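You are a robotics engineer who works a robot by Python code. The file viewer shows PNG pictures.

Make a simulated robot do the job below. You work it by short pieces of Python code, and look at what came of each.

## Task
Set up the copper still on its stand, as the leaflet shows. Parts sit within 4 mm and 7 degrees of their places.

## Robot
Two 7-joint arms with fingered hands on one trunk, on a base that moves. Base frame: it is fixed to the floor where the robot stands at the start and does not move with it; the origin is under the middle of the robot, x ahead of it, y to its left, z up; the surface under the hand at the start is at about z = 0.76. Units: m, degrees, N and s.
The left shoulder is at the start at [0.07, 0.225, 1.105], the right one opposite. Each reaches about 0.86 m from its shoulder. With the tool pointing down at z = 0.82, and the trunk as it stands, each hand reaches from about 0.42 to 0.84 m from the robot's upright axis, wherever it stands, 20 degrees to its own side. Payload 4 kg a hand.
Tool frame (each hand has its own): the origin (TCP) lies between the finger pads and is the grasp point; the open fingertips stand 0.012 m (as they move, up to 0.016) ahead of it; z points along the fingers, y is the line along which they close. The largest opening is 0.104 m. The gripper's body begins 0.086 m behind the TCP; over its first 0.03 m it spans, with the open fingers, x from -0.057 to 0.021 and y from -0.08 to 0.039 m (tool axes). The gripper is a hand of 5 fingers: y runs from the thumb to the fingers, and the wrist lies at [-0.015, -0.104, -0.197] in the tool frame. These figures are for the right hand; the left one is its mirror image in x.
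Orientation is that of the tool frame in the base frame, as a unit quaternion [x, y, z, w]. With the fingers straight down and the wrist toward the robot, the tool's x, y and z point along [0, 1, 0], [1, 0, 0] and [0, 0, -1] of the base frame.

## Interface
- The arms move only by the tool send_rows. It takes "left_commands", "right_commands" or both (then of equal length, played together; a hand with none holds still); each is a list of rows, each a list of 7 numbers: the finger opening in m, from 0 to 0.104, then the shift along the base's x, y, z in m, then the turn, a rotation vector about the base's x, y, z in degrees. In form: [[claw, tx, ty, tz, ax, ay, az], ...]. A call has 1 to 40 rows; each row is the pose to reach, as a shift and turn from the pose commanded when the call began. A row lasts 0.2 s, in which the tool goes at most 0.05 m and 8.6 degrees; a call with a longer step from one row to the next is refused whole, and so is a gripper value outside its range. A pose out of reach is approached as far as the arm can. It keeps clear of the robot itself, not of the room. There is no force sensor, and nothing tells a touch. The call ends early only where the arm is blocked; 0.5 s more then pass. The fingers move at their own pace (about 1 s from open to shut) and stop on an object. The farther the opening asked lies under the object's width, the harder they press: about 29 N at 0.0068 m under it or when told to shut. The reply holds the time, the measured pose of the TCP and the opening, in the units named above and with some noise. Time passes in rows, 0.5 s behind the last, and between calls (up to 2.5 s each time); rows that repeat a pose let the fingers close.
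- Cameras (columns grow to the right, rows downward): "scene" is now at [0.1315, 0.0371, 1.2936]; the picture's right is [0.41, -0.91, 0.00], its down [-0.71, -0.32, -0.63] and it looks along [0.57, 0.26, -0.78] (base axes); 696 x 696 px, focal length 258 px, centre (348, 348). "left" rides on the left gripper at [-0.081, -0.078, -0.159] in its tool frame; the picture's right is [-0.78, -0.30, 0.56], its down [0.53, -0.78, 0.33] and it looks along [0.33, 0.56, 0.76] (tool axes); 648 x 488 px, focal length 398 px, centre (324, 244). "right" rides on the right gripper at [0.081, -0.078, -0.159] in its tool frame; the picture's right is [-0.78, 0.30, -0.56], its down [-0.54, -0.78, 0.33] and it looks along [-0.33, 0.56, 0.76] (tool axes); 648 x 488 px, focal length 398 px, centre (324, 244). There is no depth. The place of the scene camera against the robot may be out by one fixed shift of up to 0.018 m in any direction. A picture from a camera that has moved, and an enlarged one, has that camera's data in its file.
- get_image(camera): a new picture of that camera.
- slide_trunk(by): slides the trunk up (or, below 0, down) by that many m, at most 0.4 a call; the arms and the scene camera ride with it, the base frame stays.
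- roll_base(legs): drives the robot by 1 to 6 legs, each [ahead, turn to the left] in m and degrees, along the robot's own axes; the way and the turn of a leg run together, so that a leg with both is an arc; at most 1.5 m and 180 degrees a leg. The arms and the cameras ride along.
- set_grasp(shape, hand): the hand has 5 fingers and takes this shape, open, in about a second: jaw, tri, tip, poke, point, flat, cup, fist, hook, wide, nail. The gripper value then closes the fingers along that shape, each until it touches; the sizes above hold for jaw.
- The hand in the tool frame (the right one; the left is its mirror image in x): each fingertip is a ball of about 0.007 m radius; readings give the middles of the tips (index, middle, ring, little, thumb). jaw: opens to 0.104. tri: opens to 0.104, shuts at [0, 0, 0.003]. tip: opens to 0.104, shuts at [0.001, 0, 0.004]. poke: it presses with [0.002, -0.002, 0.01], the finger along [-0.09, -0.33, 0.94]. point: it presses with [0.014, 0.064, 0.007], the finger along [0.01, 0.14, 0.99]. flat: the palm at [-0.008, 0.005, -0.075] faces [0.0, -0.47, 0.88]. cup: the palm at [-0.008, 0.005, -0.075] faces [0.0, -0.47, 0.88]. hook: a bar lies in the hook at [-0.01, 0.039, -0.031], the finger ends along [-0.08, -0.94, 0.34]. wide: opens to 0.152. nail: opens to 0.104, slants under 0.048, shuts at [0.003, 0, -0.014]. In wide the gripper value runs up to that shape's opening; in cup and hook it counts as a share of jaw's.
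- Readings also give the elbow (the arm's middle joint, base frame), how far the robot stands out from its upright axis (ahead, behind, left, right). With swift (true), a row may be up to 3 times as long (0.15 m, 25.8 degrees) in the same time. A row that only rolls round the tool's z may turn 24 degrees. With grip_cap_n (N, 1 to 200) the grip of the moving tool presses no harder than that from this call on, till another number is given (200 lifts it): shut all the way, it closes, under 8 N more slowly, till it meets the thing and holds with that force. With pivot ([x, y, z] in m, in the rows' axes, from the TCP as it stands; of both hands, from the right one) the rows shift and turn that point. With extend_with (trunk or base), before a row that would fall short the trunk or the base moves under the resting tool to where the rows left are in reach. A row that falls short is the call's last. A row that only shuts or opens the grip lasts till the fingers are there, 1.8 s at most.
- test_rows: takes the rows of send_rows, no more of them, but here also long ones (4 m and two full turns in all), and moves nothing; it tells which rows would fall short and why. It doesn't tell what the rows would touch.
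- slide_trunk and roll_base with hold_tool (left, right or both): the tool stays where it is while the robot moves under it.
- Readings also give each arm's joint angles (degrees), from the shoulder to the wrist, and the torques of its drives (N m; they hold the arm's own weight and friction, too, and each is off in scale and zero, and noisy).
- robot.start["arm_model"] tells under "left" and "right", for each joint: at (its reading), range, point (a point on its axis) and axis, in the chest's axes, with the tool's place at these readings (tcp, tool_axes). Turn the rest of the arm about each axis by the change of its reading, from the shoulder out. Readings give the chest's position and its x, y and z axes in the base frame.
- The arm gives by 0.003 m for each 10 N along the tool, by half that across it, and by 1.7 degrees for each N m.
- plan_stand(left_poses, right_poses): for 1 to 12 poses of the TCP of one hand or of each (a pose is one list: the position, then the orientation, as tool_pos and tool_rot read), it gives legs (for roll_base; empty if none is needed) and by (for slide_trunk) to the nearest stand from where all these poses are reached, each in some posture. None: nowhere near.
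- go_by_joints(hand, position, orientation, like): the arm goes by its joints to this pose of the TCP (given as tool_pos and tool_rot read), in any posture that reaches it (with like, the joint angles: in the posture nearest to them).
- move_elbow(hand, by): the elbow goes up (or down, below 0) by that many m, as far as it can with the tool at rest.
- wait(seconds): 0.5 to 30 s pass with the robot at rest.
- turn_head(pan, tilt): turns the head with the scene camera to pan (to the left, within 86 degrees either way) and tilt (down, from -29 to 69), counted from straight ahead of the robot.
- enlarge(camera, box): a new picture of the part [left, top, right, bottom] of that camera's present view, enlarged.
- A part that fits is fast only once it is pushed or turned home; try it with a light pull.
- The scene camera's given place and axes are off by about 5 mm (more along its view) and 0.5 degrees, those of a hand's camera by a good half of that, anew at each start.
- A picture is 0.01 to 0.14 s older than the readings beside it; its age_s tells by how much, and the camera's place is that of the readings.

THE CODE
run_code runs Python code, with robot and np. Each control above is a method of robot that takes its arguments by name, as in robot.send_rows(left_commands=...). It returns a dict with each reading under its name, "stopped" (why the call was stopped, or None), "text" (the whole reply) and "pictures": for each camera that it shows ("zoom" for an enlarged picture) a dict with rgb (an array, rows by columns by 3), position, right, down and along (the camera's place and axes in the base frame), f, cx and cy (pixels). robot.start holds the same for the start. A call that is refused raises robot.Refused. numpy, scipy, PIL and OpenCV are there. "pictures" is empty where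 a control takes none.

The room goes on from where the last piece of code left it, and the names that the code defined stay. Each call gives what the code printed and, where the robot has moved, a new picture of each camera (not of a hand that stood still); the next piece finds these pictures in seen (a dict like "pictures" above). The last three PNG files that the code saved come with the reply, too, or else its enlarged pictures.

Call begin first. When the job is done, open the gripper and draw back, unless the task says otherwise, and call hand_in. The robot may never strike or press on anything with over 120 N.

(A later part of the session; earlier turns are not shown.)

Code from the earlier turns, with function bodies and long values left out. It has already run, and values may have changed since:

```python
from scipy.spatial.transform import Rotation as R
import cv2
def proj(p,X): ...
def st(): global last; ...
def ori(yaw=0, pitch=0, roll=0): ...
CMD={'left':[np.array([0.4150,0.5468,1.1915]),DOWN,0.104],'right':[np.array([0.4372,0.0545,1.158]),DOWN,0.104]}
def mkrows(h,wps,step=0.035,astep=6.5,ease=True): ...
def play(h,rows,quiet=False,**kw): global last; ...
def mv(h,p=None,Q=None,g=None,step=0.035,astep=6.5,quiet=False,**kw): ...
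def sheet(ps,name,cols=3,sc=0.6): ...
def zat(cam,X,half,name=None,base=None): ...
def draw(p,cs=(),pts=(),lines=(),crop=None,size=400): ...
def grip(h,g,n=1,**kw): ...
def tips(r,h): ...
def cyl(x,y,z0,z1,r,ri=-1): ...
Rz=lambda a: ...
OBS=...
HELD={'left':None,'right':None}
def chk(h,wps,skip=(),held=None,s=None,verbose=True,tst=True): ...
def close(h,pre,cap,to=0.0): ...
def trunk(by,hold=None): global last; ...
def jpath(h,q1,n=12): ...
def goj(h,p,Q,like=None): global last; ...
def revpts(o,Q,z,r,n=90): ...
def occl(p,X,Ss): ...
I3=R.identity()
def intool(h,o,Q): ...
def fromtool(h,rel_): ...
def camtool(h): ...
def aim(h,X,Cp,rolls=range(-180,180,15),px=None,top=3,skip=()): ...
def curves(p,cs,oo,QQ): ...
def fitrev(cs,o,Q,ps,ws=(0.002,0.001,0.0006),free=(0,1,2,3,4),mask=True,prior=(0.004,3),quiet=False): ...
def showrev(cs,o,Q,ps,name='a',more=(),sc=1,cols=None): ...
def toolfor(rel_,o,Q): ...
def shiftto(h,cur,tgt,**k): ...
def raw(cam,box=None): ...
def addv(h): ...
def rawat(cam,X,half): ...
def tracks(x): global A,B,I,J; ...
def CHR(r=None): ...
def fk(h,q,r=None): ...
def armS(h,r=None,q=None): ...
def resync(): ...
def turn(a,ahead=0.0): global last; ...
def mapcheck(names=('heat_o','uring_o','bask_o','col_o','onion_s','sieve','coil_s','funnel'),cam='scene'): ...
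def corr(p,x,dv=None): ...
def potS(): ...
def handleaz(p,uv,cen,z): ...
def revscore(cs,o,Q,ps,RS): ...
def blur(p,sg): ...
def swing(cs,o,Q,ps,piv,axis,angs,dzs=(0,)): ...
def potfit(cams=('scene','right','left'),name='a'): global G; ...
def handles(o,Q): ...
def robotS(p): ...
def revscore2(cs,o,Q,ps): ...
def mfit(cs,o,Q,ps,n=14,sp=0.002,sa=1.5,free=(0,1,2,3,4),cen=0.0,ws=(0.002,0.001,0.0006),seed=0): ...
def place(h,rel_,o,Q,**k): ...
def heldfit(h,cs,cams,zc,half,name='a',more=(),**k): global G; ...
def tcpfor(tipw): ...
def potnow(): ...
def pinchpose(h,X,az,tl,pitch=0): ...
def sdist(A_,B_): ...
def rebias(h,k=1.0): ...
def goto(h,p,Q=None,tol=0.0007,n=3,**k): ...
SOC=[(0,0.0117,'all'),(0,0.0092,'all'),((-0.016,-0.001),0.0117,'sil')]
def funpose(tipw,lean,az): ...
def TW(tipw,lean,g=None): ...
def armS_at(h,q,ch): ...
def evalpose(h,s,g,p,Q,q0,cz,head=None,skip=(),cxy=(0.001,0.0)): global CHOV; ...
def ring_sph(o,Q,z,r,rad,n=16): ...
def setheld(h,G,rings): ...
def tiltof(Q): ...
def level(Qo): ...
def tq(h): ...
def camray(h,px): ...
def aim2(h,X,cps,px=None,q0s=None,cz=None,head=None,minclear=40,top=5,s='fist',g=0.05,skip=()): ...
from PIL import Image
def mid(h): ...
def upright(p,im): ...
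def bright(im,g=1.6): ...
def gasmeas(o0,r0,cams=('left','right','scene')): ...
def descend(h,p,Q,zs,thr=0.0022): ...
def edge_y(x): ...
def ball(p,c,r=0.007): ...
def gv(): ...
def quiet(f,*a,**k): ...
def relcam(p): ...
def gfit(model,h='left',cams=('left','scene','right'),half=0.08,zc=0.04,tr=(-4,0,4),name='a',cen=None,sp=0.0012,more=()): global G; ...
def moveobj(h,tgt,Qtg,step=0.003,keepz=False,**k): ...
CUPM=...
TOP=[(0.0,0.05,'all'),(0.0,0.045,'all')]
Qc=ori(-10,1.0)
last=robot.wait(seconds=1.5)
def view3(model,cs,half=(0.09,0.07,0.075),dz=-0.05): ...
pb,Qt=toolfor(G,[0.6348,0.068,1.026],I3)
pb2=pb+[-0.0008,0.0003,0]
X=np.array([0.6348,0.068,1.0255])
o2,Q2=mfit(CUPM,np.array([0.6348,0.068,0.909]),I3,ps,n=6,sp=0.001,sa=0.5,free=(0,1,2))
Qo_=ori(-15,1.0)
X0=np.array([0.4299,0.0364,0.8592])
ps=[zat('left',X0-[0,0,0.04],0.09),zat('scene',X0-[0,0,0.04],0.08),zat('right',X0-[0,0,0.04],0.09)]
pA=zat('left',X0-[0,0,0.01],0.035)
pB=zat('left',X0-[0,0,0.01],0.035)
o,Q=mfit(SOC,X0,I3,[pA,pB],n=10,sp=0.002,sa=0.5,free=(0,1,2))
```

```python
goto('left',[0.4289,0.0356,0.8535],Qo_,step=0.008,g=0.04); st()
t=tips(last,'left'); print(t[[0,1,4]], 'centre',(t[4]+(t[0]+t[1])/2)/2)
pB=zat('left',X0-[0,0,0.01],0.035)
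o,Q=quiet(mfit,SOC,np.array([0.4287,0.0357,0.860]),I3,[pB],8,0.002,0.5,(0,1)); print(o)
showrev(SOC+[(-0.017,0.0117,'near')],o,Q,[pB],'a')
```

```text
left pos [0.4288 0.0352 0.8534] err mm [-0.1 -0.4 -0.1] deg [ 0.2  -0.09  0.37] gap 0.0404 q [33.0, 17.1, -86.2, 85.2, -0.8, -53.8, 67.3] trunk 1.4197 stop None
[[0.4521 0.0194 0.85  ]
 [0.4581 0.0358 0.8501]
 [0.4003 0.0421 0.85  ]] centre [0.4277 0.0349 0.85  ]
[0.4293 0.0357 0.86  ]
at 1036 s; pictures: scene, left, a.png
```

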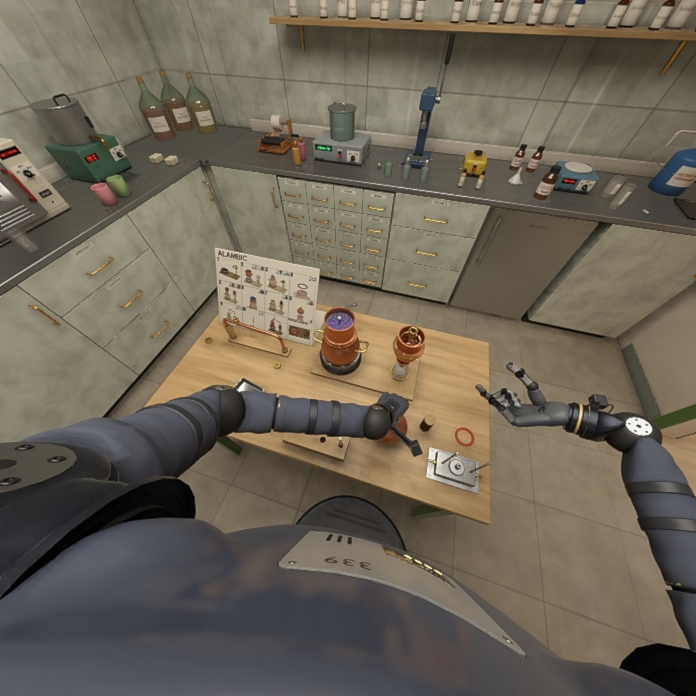

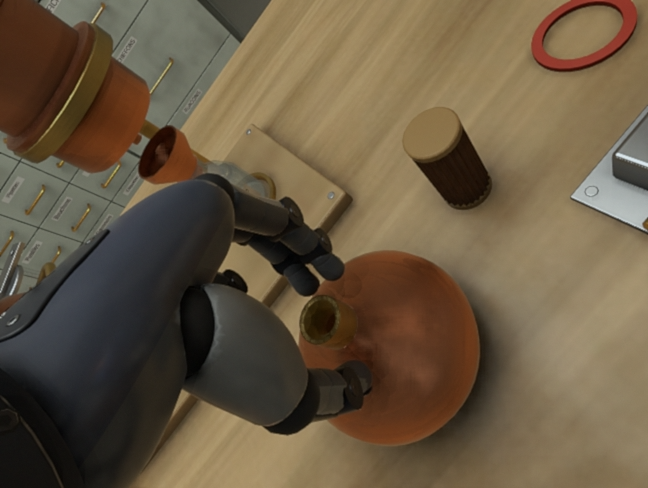

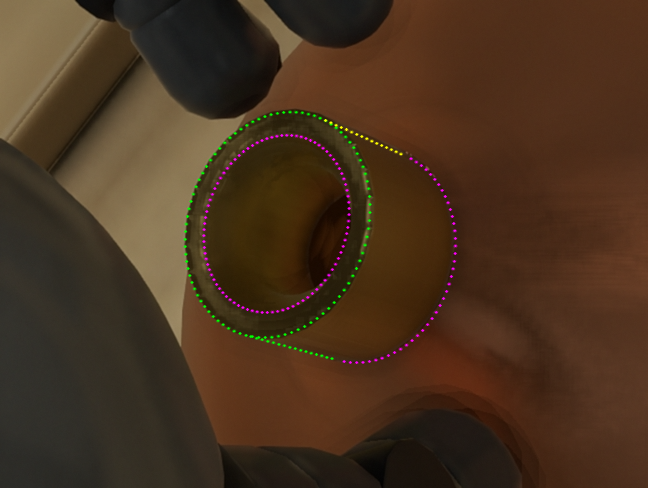

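```python
close('left',0.028,14)
G=intool('left',np.array([0.4292,0.0357,0.860]),I3); print(G[0])
t0=tq('left'); p0=CMD['left'][0].copy()
mv('left',p0+[0,0,0.014],step=0.004)
last=robot.wait(seconds=2); print(last['left_fingertips'],tq('left')-t0)
oo,QQ=fromtool('left',G)
ps=[zat('left',oo-[0,0,0.04],0.08),zat('right',oo-[0,0,0.05],0.09)]
showrev(SOC+[(-0.017,0.0117,'near')],oo,QQ,ps,'a')
```

```text
left pos [0.429  0.035  0.8536] err mm [ 0.1 -0.6  0.1] deg [ 0.27 -0.18  0.21] gap 0.016 q [33.0, 17.0, -86.2, 85.2, -0.9, -53.8, 67.4] trunk 1.4197 stop None
[[-0.0084, 0.0119, 0.0035], [0.009, 0.0152, 0.0038], [0.0248, -0.0069, -0.0612], [0.0353, -0.0068, -0.0667], [0.0008, -0.0168, 0.0024]]
[ 0.0008  0.0001 -0.0064]
left pos [0.4287 0.0352 0.8669] err mm [-0.2 -0.4 -0.6] deg [0.22 0.07 0.3 ] gap 0.0152 q [33.5, 17.9, -85.7, 88.1, 0.2, -55.9, 66.5] trunk 1.4197 stop None
[[-0.0095, 0.0113, 0.0036], [0.0078, 0.0145, 0.0043], [0.0254, -0.0051, -0.066], [0.0376, -0.0058, -0.0711], [0.0008, -0.0168, 0.0024]] [ 1.49  0.1   1.12  0.9  -0.2   0.3  -0.03]
at 1043 s; pictures: scene, left, a.png
```

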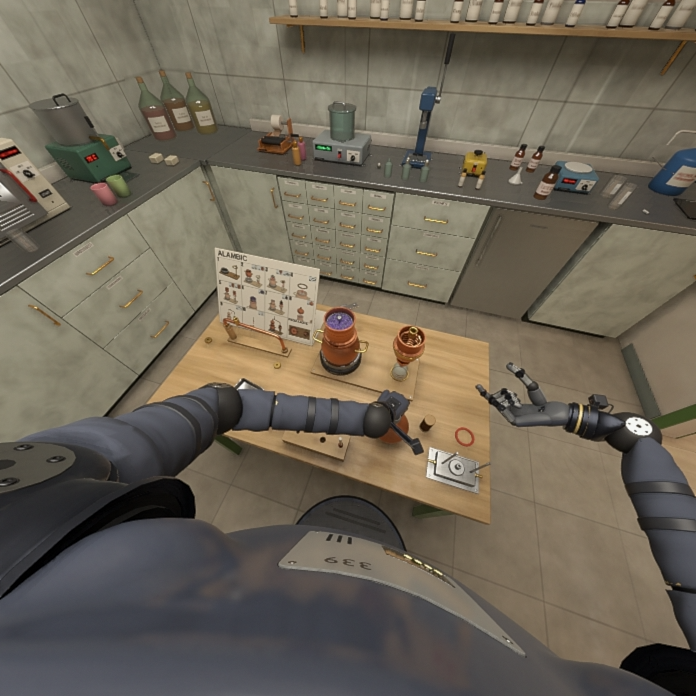

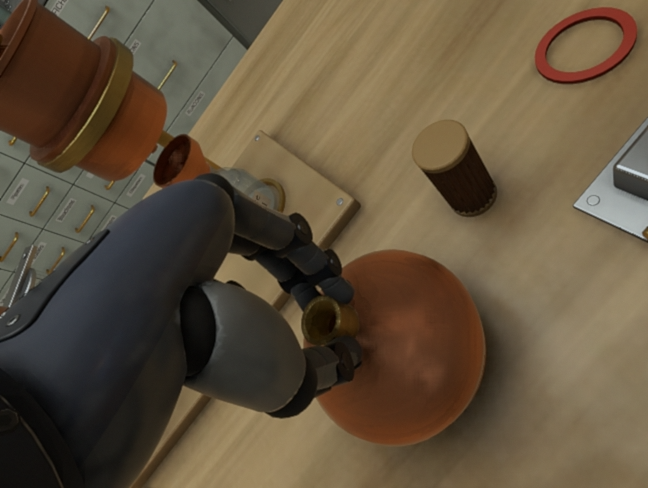

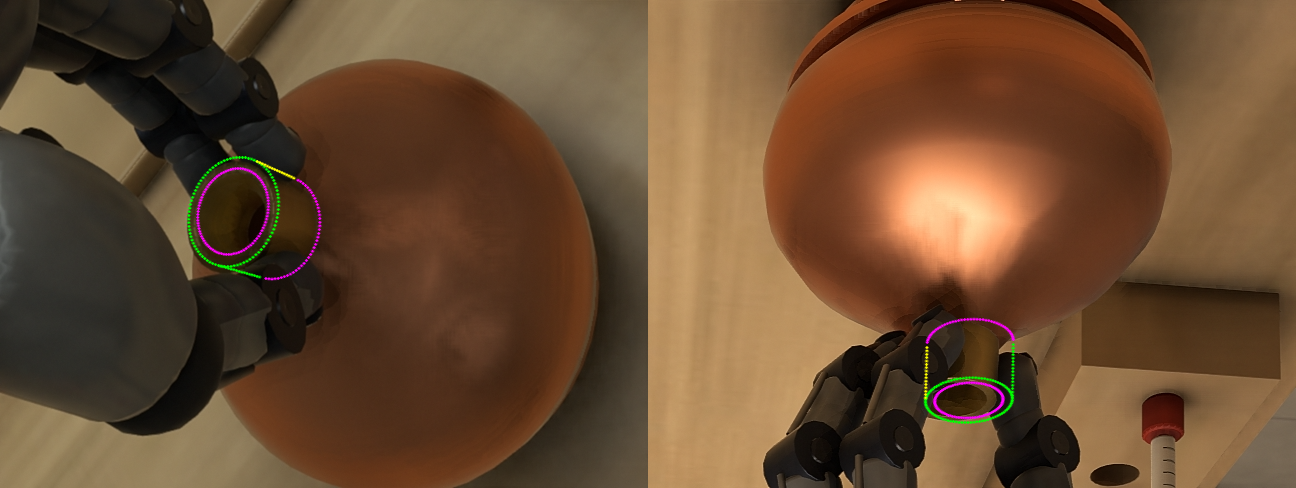

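```python
OBS.pop('onion')
setheld('left',G,[(-0.035,0.03,0.008),(-0.06,0.048,0.01),(-0.09,0.045,0.01),(-0.096,0.04,0.005)])
wp=[([0.429,0.045,0.98],Qo_,None),([0.47,0.12,1.13],ori(-10,1),None),([0.565,0.15,1.16],ori(-5,1),None)]
chk('left',wp+[([0.6055,0.2905,1.13],ori(0,1),None),([0.6055,0.2905,1.085],ori(0,1),None)])
play('left',mkrows('left',wp,step=0.018,astep=3)); last=robot.wait(seconds=1.5); print(last['left_fingertips'])
oo,QQ=fromtool('left',G)
ps=[zat('left',oo-[0,0,0.04],0.08),zat('scene',oo-[0,0,0.05],0.08),zat('right',oo-[0,0,0.05],0.09)]
showrev(SOC+[(-0.017,0.0117,'near')],oo,QQ,ps,'a')
sheet([upright(ps[2],ps[2]['rgb'])],'b',cols=1,sc=1.5)
```

```text
[0.429 0.045 0.98 ] hand [(92, 'brown'), (101, 'uring'), (104, 'cup')] arm [(178, 'thermo')] held [(30, 'table'), (44, 'brown')] ik 0.0 [ 41  24 -82 108  10 -71  62]
[0.47 0.12 1.13] hand [(108, 'cup'), (116, 'coil'), (119, 'uring')] arm [(275, 'thermo')] held [(83, 'cup'), (83, 'uring')] ik 0.0 [ 54  33 -69 120  32 -84  57]
[0.565 0.15  1.16 ] hand [(145, 'coil'), (154, 'cup'), (169, 'col')] arm [(315, 'col')] held [(63, 'coil'), (67, 'cup')] ik 0.0 [ 62  29 -65 102  38 -80  50]
[0.606 0.29  1.13 ] hand [(110, 'basket'), (121, 'col'), (149, 'coil')] arm [(283, 'col')] held [(32, 'basket'), (33, 'col')] ik 0.0 [ 59  40 -61  91  45 -66  38]
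[0.606 0.29  1.085] hand [(65, 'basket'), (77, 'col'), (138, 'sieve')] arm [(238, 'col')] held [(-11, 'col'), (28, 'basket')] ik 0.0 [ 56  39 -63  88  41 -61  38]
every row is in reach
left pos [0.5668 0.1489 1.1604] err mm [ 1.8 -1.1  0.4] deg [ 0.28 -0.23  0.06] gap 0.0148 q [61.8, 28.2, -65.2, 102.0, 37.8, -79.9, 50.1] trunk 1.4197 stop None
[[-0.0097, 0.0123, 0.0039], [0.0084, 0.0149, 0.0042], [0.0254, -0.0051, -0.066], [0.0376, -0.0058, -0.0711], [0.0002, -0.0159, 0.0031]]
at 1051 s; pictures: scene, left, a.png, b.png
```

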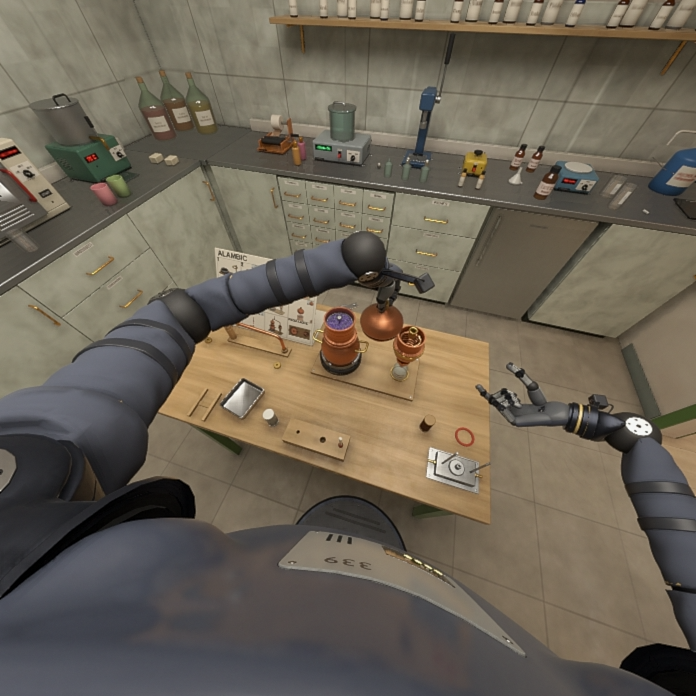

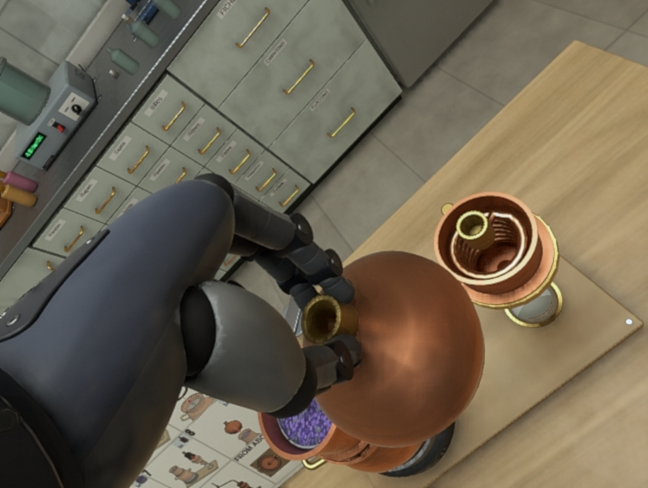

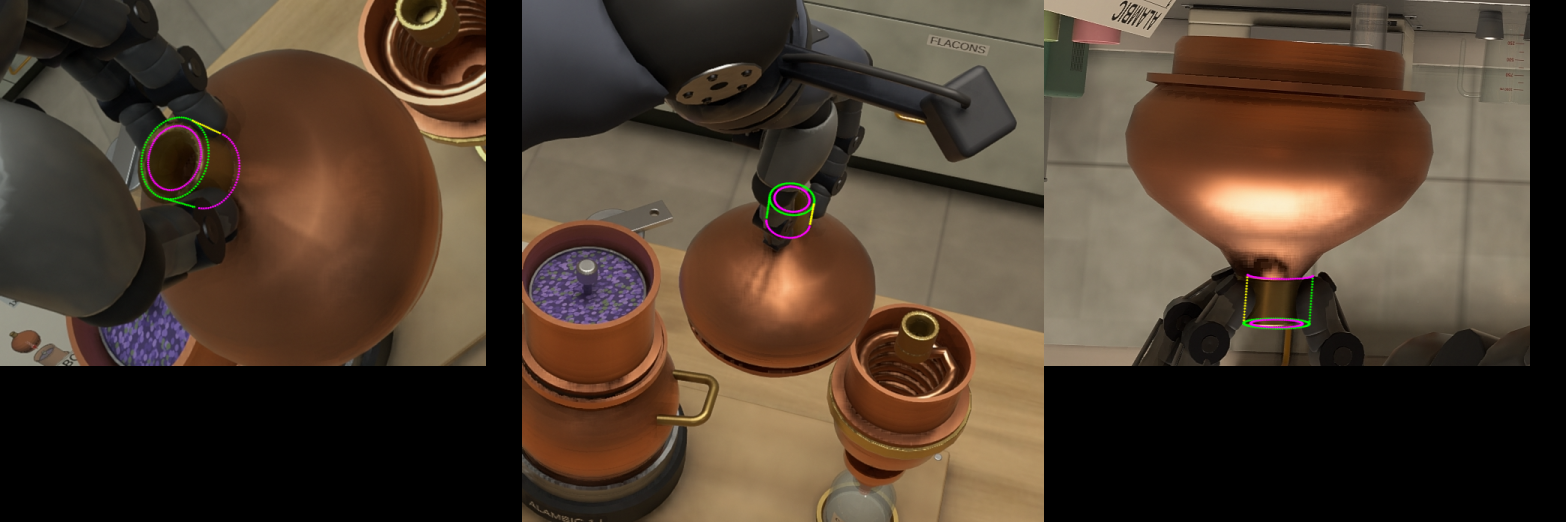

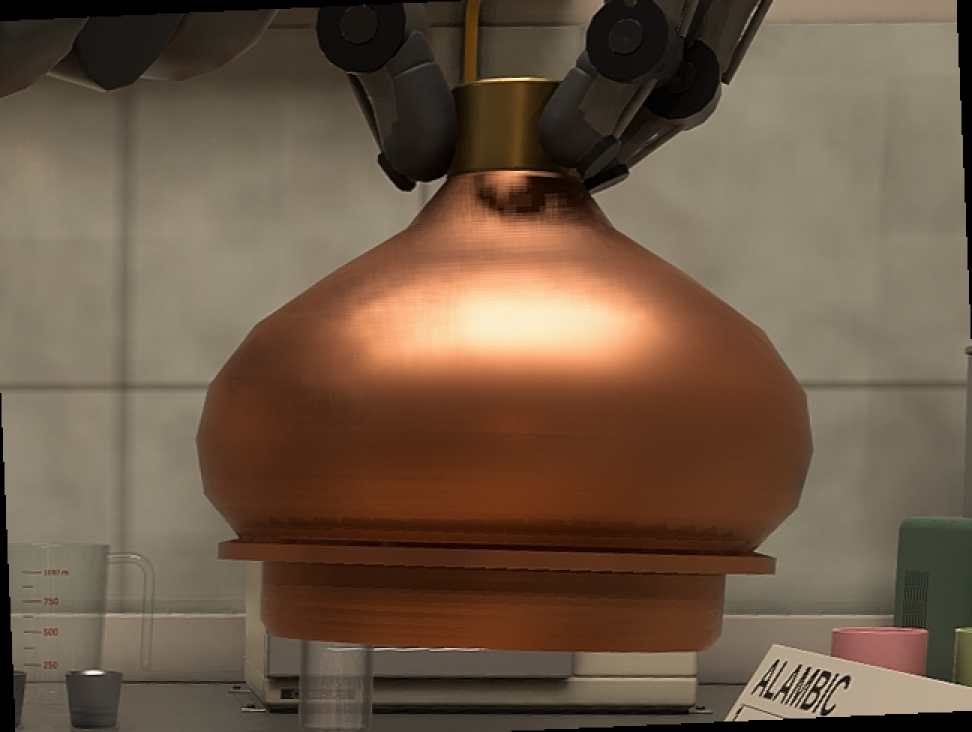

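```python
ONI=[(0,0.0117,'all'),(0,0.0092,'all'),(-0.017,0.0117,'near'),(-0.0835,0.0497,'near'),(-0.0865,0.0497,'near'),((-0.097,-0.088),0.041,'sil'),(-0.100,0.0395,'near')]
PROF=[(-0.017,0.0117),(-0.0265,0.018),(-0.0445,0.044),(-0.055,0.0533),(-0.065,0.0548),(-0.0745,0.053),(-0.0835,0.0455)]
def drawprof(p,im,o,Q,prof):
    zs=np.linspace(prof[0][0],prof[-1][0],40); rs=np.interp(-zs,[-a for a,b in prof],[b for a,b in prof])
    a=np.linspace(0,2*np.pi,90,endpoint=False); P=np.vstack([np.c_[r*np.cos(a),r*np.sin(a),np.full(90,z)] for z,r in zip(zs,rs)])
    uv=proj(p,Q.apply(P)+o); hull=cv2.convexHull(uv.astype(np.float32))[:,0]
    for q in hull[::2]: cv2.circle(im,(int((q[0]-.5)*16),int((q[1]-.5)*16)),13,(0,255,255),-1,cv2.LINE_AA,4)
    return im
def showoni(o,Q,ps,name='a',cs=()):
    ims=[]
    for p in ps:
        im=draw(p,cs)
        for i,(Xo,ok,cl) in enumerate(curves(p,ONI,o,Q)):
            if ok.sum():
                for q in proj(p,Q.apply(Xo[ok])+o): cv2.circle(im,(int((q[0]-.5)*16),int((q[1]-.5)*16)),13,(255,0,255),-1,cv2.LINE_AA,4)
        ims.append(drawprof(p,im,o,Q,PROF))
    sheet(ims,name,cols=3,sc=0.9)
showoni(oo,QQ,ps)
```

```text
at 1051 s; pictures: a.png
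```

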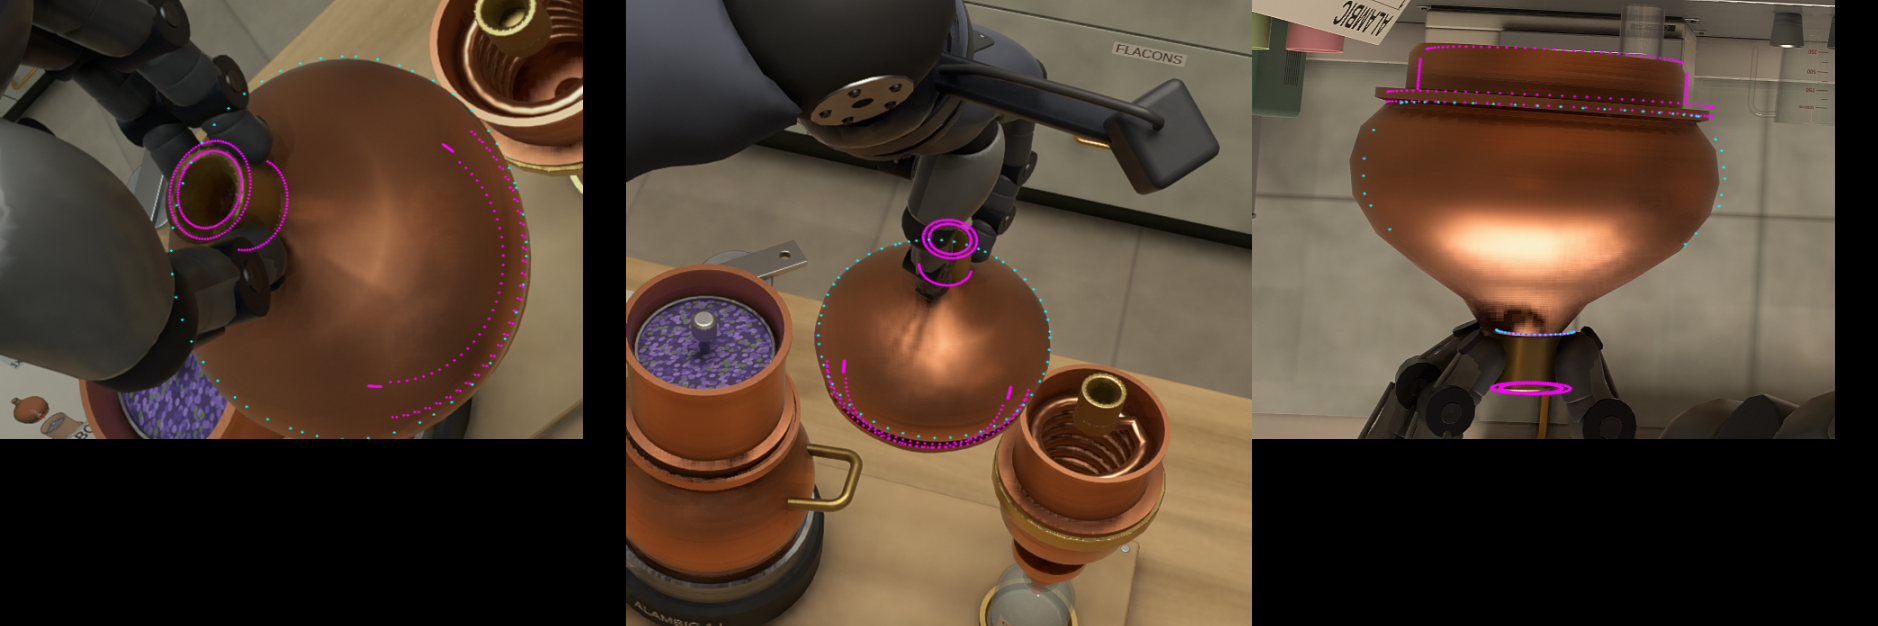

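```python
ONI=[(0,0.0117,'all'),(0,0.0092,'all'),(-0.017,0.0117,'near'),(-0.084,0.0503,'near'),(-0.087,0.0503,'near'),((-0.097,-0.088),0.0418,'sil'),(-0.1005,0.040,'near')]
PROF=[(-0.017,0.0117),(-0.0265,0.0185),(-0.0445,0.045),(-0.055,0.0543),(-0.065,0.0558),(-0.0745,0.054),(-0.0835,0.0465)]
Qon=Rz(15)  # onion frame after the hand's yaw change
pt,Qt=toolfor(G,[0.6055,0.2905,1.15],Qon); print(pt,(Qt*ori(0,1).inv()).as_rotvec(degrees=True))
mv('left',pt,Qt,step=0.018,astep=3,quiet=True)
pt,Qt=toolfor(G,[0.6055,0.2905,1.114],Qon)
goto('left',pt,Qt,step=0.008); last=robot.wait(seconds=1)
oo,QQ=fromtool('left',G); print(oo,tiltof(QQ))
ps=[zat('left',oo-[0,0,0.08],0.10),zat('scene',oo-[0,0,0.09],0.08),zat('right',oo-[0,0,0.08],0.09)]
COLC=[[0.6055,0.2905,1.002,0.05],[0.6055,0.2905,1.002,0.045]]
showoni(oo,QQ,ps,cs=COLC)
sheet([upright(ps[2],ps[2]['rgb']),ps[1]['rgb']],'b',cols=2,sc=1.2)
```

```text
[0.6055 0.2898 1.1436] [ 0.307  -0.1039  0.2098]
left pos [0.6049 0.2901 1.109 ] err mm [-0.6  0.3  1.4] deg [-0.15 -0.19  0.12] gap 0.0147 q [57.6, 39.5, -62.7, 89.8, 42.2, -63.7, 38.9] trunk 1.4205 stop None
[0.605  0.2907 1.1155] [-0.2  0.1]
at 1058 s; pictures: scene, left, a.png, b.png
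```

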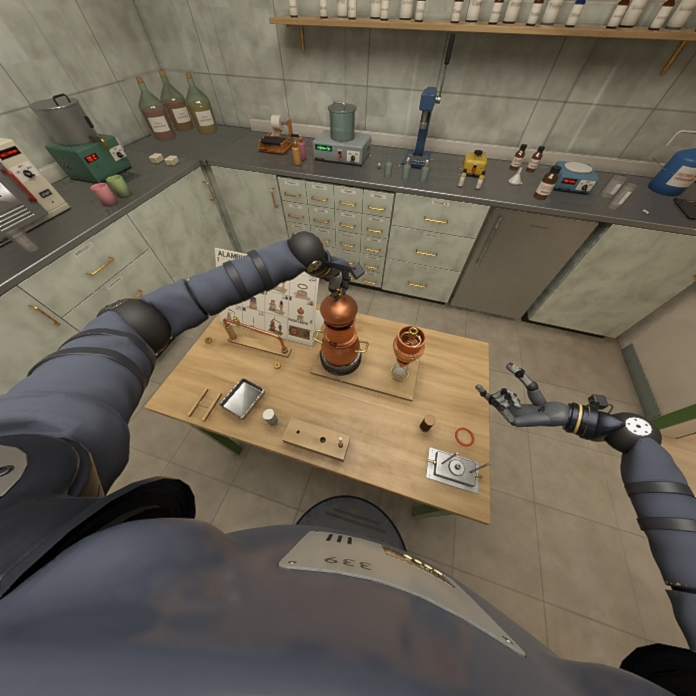

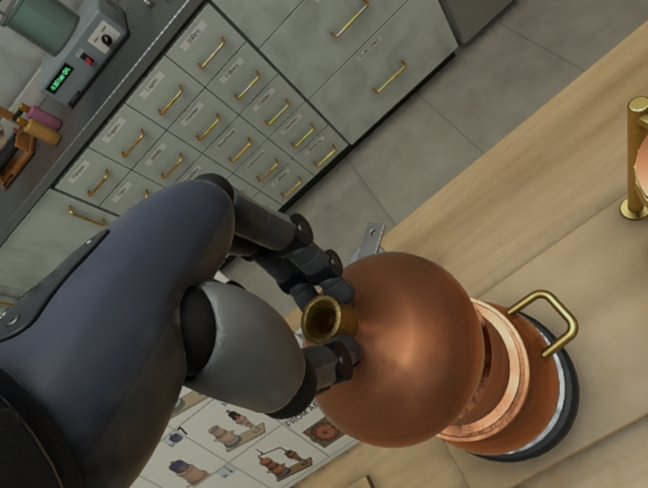

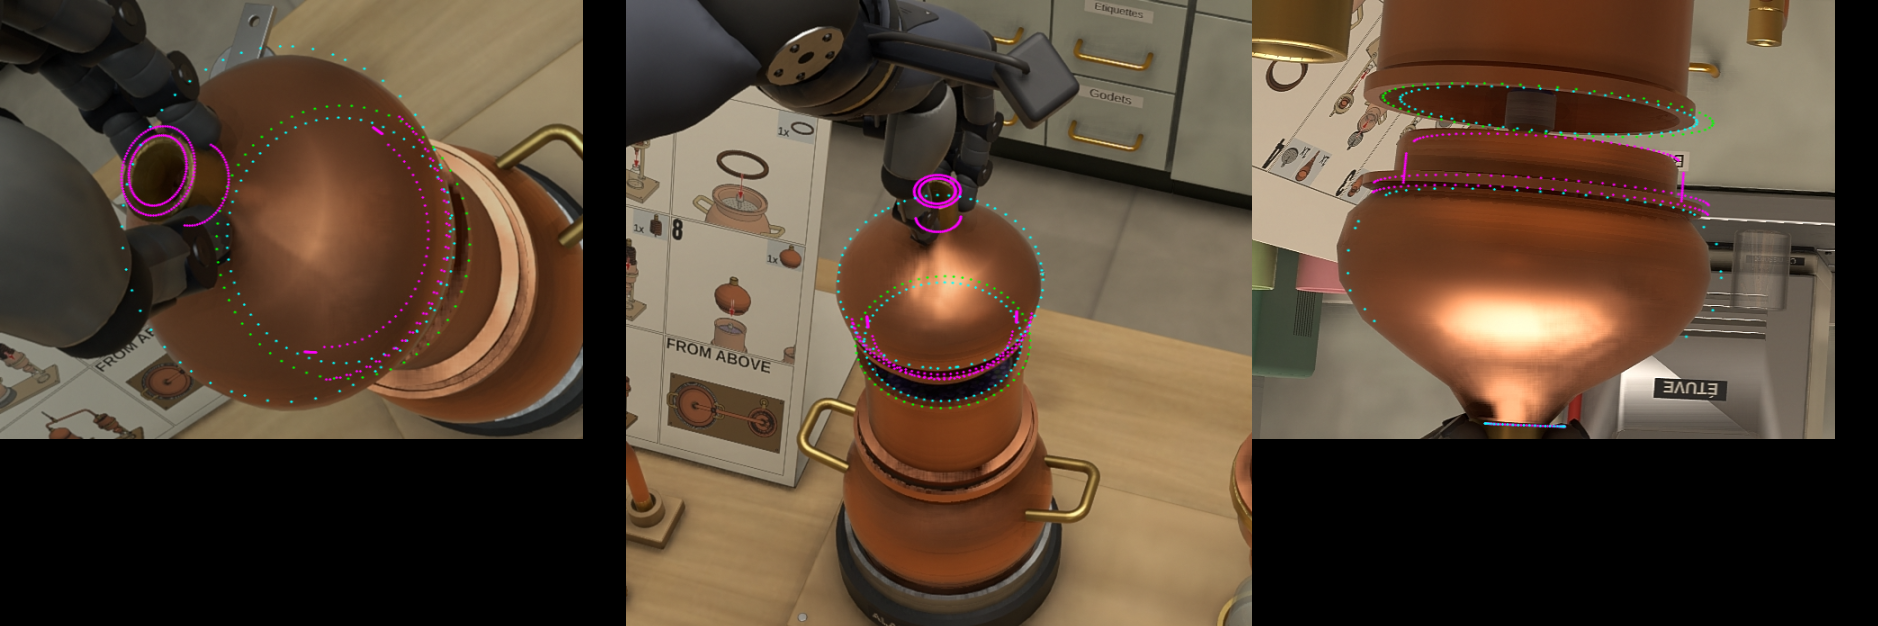

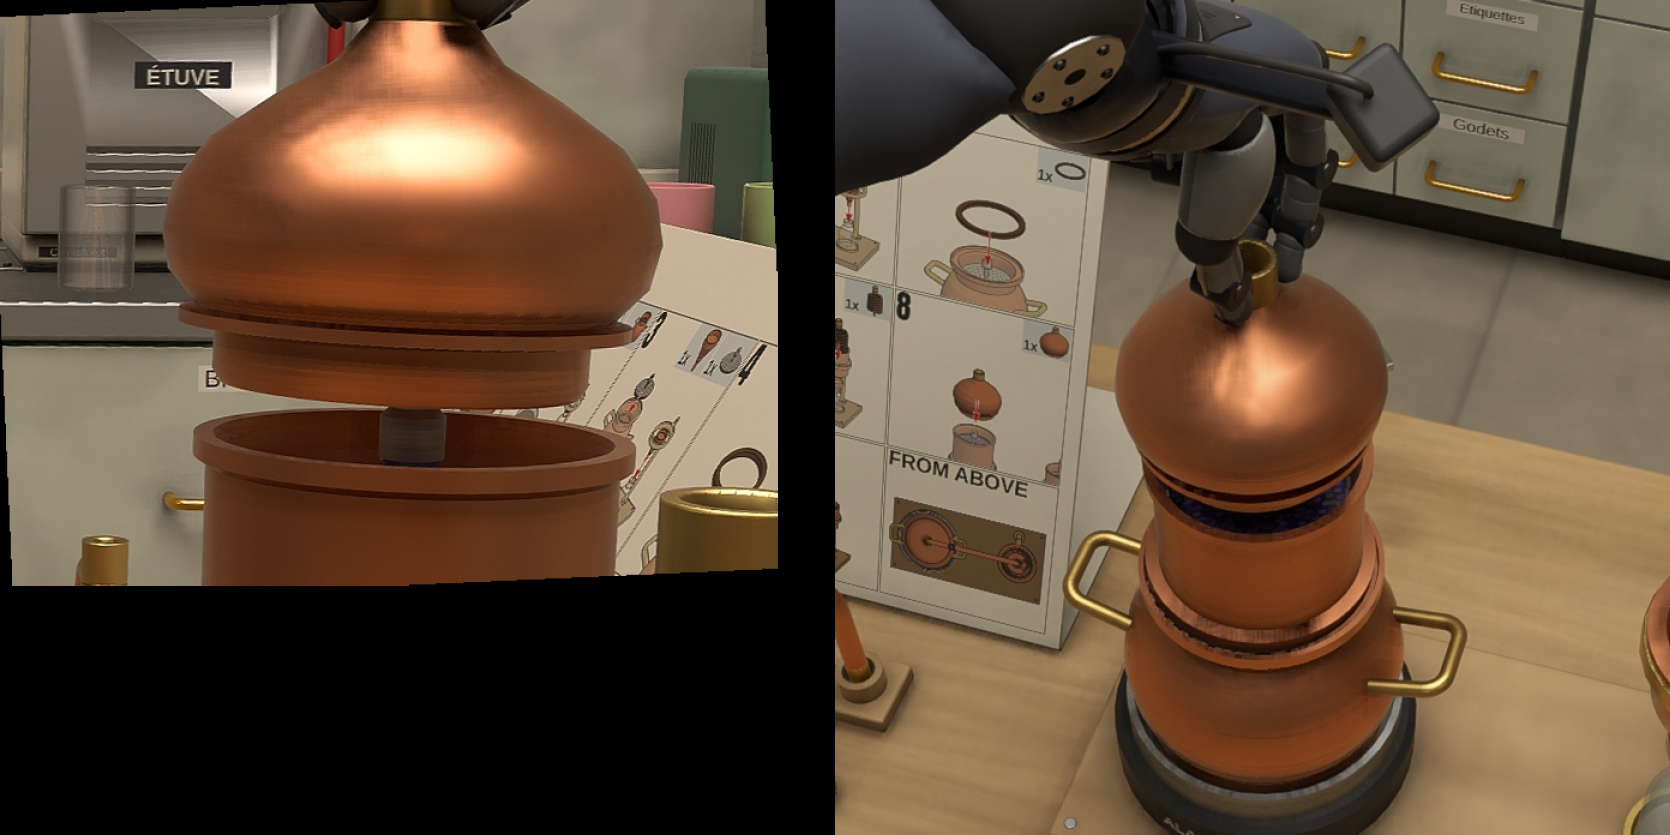

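```python
print(TOP)
ONF=[(-0.084,0.0503,'near'),(-0.087,0.0503,'near'),((-0.097,-0.089),0.0418,'sil'),(-0.1005,0.040,'near')]
def silpts(p,o,Q,prof=PROF):
    zs=np.linspace(-0.045,-0.078,24); rs=np.interp(-zs,[-a for a,b in prof],[b for a,b in prof])
    a=np.linspace(0,2*np.pi,180,endpoint=False); P=np.vstack([np.c_[r*np.cos(a),r*np.sin(a),np.full(180,z)] for z,r in zip(zs,rs)])
    return proj(p,Q.apply(P)+o)
def lateral(p,X):
    d=np.array(X)-p['position']; d[2]=0; d/=np.linalg.norm(d); return np.array([d[1],-d[0],0])
ps=[zat('scene',oo-[0,0,0.095],0.065),zat('right',oo-[0,0,0.095],0.08)]
ims=[]
for p in ps:
    ims.append(np.array(Image.fromarray(bright(p['rgb'],1.3)).resize((p['rgb'].shape[1]*3//2,p['rgb'].shape[0]*3//2),Image.BICUBIC)))
    print(p['cam'],p['position'],lateral(p,oo))
oc,Qc_=mfit(TOP,np.array([0.6055,0.2905,1.002]),I3,ps,n=10,sp=0.002,sa=0.3,free=(0,1,2))
on,Qn=mfit(ONF,oo,QQ,ps,n=14,sp=0.002,sa=1,cen=-0.09)
print('spigot centre',on+Qn.apply([0,0,-0.087]),'col',oc,tiltof(Qn))
showoni(on,Qn,ps,cs=[[*oc,0.05],[*oc,0.045]])
```

```text
[(0.0, 0.05, 'all'), (0.0, 0.045, 'all')]
scene [0.1306 0.0513 1.6041] [ 0.4507 -0.8927  0.    ]
right [ 0.5547 -0.336   1.0944] [ 0.9968 -0.08    0.    ]
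3.974 [0.606  0.2905 1.0022] axis [0. 0.]
3.967 [0.606  0.2905 1.0022] axis [0. 0.]
3.964 [0.606  0.2905 1.0023] axis [0. 0.]
4.841 [0.6099 0.2934 1.1138] axis [0.0296 0.0358]
4.837 [0.6098 0.2936 1.1138] axis [0.0298 0.036 ]
4.606 [0.6056 0.2936 1.1135] axis [0.0398 0.0473]
spigot centre [0.6073 0.2903 1.0269] col [0.606  0.2905 1.0022] [1.7 2.1]
at 1058 s; pictures: a.png
```

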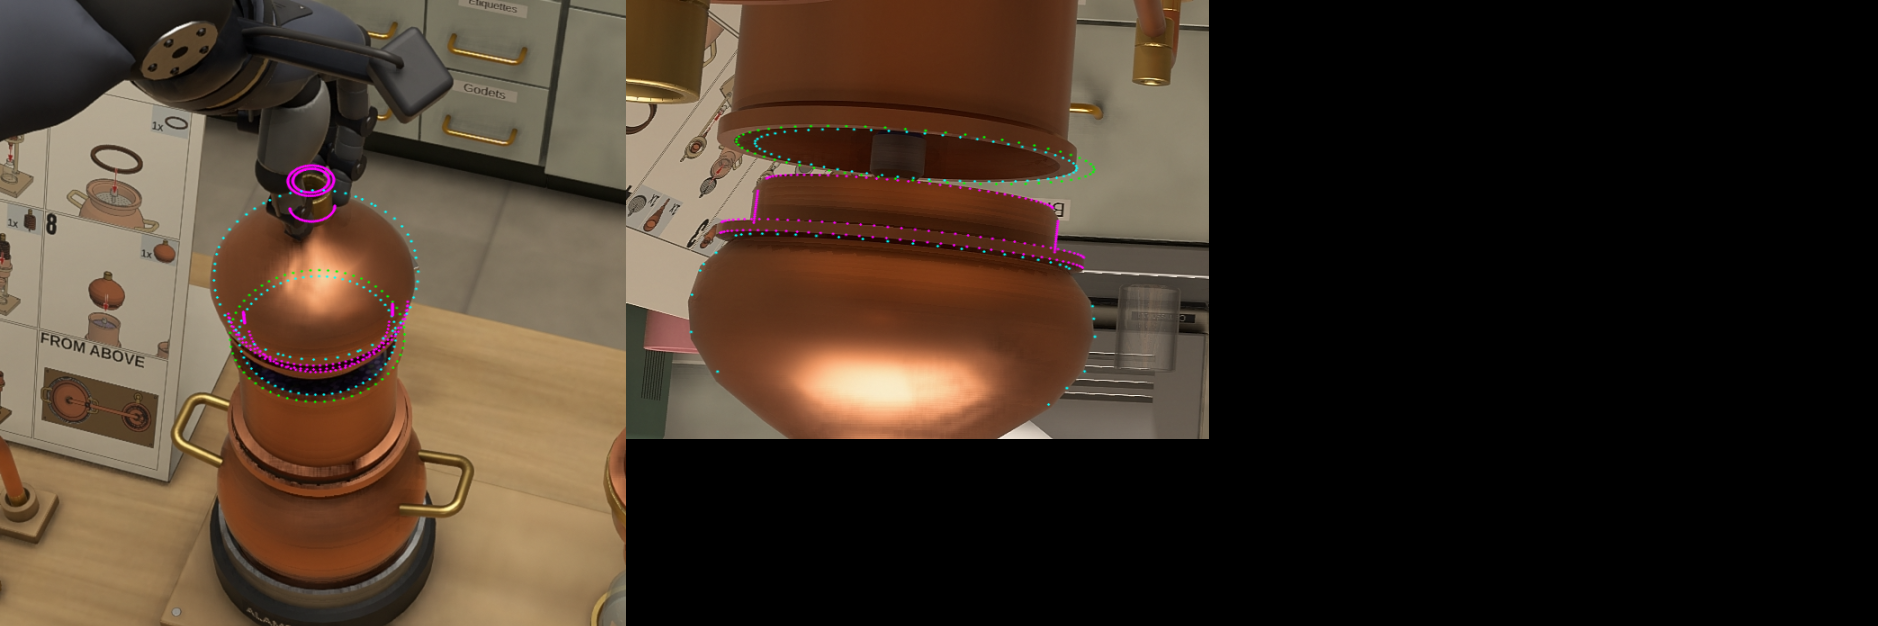

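```python
def tie(p,model,o,Q=I3,rng=0.007):
    """shift the camera across its line of sight so that model (at o,Q) fits the picture"""
    o=np.array(o,float); d=o-p['position']; d/=np.linalg.norm(d); u=np.cross(d,[0,0,1]); u/=np.linalg.norm(u); v=np.cross(u,d)
    best=[]
    for a in np.arange(-rng,rng+1e-9,0.0007):
        for b in np.arange(-rng*0.6,rng*0.6+1e-9,0.0007):
            best.append((revscore2(model,o+a*u+b*v,Q,[p]),a,b))
    s,a0,b0=max(best); best=[]
    for a in a0+np.arange(-0.0007,0.00071,0.000175):
        for b in b0+np.arange(-0.0007,0.00071,0.000175):
            best.append((revscore2(model,o+a*u+b*v,Q,[p]),a,b))
    s,a,b=max(best); q=dict(p); q['position']=p['position']-(a*u+b*v); print(p['cam'],'tie',round(s,2),np.round([a*1000,b*1000],1)); return q
import time
t_=time.time()
TOPN=[(0,0.05,'near'),(0,0.045,'near'),(-0.005,0.05,'near'),((-0.04,-0.01),0.047,'sil')]
Oc=np.array([0.6055,0.2905,1.002])
pt_=[tie(ps[0],TOPN,Oc,rng=0.003),tie(ps[1],TOPN+[(0,0.05,'far')],Oc)]
print(time.time()-t_)
on,Qn=mfit(ONF,oo,QQ,pt_,n=14,sp=0.002,sa=1,cen=-0.09)
print('spigot centre',on+Qn.apply([0,0,-0.087]),tiltof(Qn),on)
showoni(on,Qn,pt_,cs=[[*Oc,0.05],[*Oc,0.045]])
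```

```text
scene tie 4.26 [0.5 0.3]
right tie 5.81 [5.8 0.5]
3.8632853031158447
5.233 [0.6047 0.2934 1.1132] axis [0.0251 0.0383]
5.233 [0.6047 0.2934 1.1132] axis [0.0251 0.0381]
4.576 [0.6019 0.296  1.1115] axis [-0.0093  0.0531]
spigot centre [0.6025 0.2901 1.0263] [1.4 2.2] [0.6047 0.2934 1.1132]
at 1058 s; pictures: a.png
```

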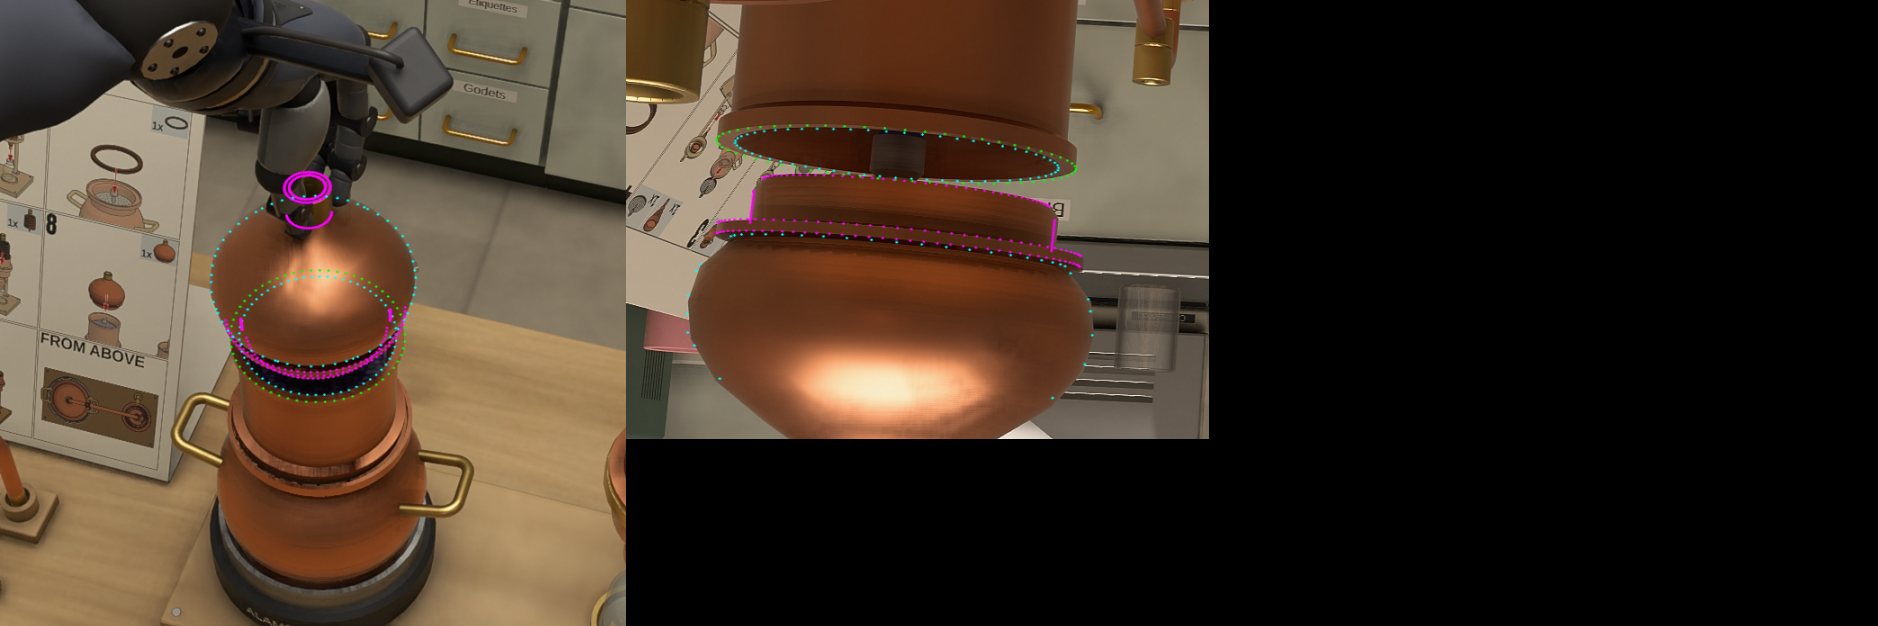

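```python
Qn=R.from_rotvec(np.radians([-2.0,1.4,0]))*Qon
G=intool('left',np.array([0.6049,0.2915,1.1135]),Qn)
pt,Qt=toolfor(G,[0.6055,0.2905,1.107],Qon)
goto('left',pt,Qt,step=0.004,astep=1); last=robot.wait(seconds=1)
def onifit():
    oo,QQ=fromtool('left',G); print('pred',oo,tiltof(QQ))
    ps=[zat('scene',oo-[0,0,0.07],0.075),zat('right',oo-[0,0,0.07],0.095)]
    pt_=[tie(ps[0],TOPN,Oc,rng=0.003),tie(ps[1],TOPN,Oc)]
    on,Qn=mfit(ONF+[(0,0.0117,'all'),(0,0.0092,'all')],oo,QQ,pt_,n=14,sp=0.0015,sa=1,cen=-0.09)
    print('flange centre',on+Qn.apply([0,0,-0.087]),tiltof(Qn),on)
    showoni(on,Qn,pt_,cs=[[*Oc,0.05],[*Oc,0.045]])
    sheet([upright(ps[1],ps[1]['rgb']),ps[0]['rgb']],'b',cols=2,sc=1.2)
    return on,Qn
on,Qn=onifit()
```

```text
left pos [0.6057 0.2888 1.1027] err mm [-0.  -0.4  0.1] deg [-0.3  -0.3   0.17] gap 0.0148 q [56.7, 39.3, -63.3, 90.7, 38.5, -63.2, 40.5] trunk 1.4205 stop None
pred [0.6054 0.29   1.1071] [-0.3  0.3]
scene tie 4.36 [0.3 0.1]
right tie 5.29 [5.6 0.7]
5.071 [0.6043 0.2912 1.1081] axis [-0.0158 -0.0006]
5.065 [0.6043 0.2912 1.1081] axis [-0.0159 -0.0009]
5.042 [0.6043 0.2911 1.1081] axis [-0.0156  0.0018]
flange centre [0.6057 0.2912 1.0211] [-0.9 -0. ] [0.6043 0.2912 1.1081]
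at 1062 s; pictures: scene, left, a.png, b.png
```

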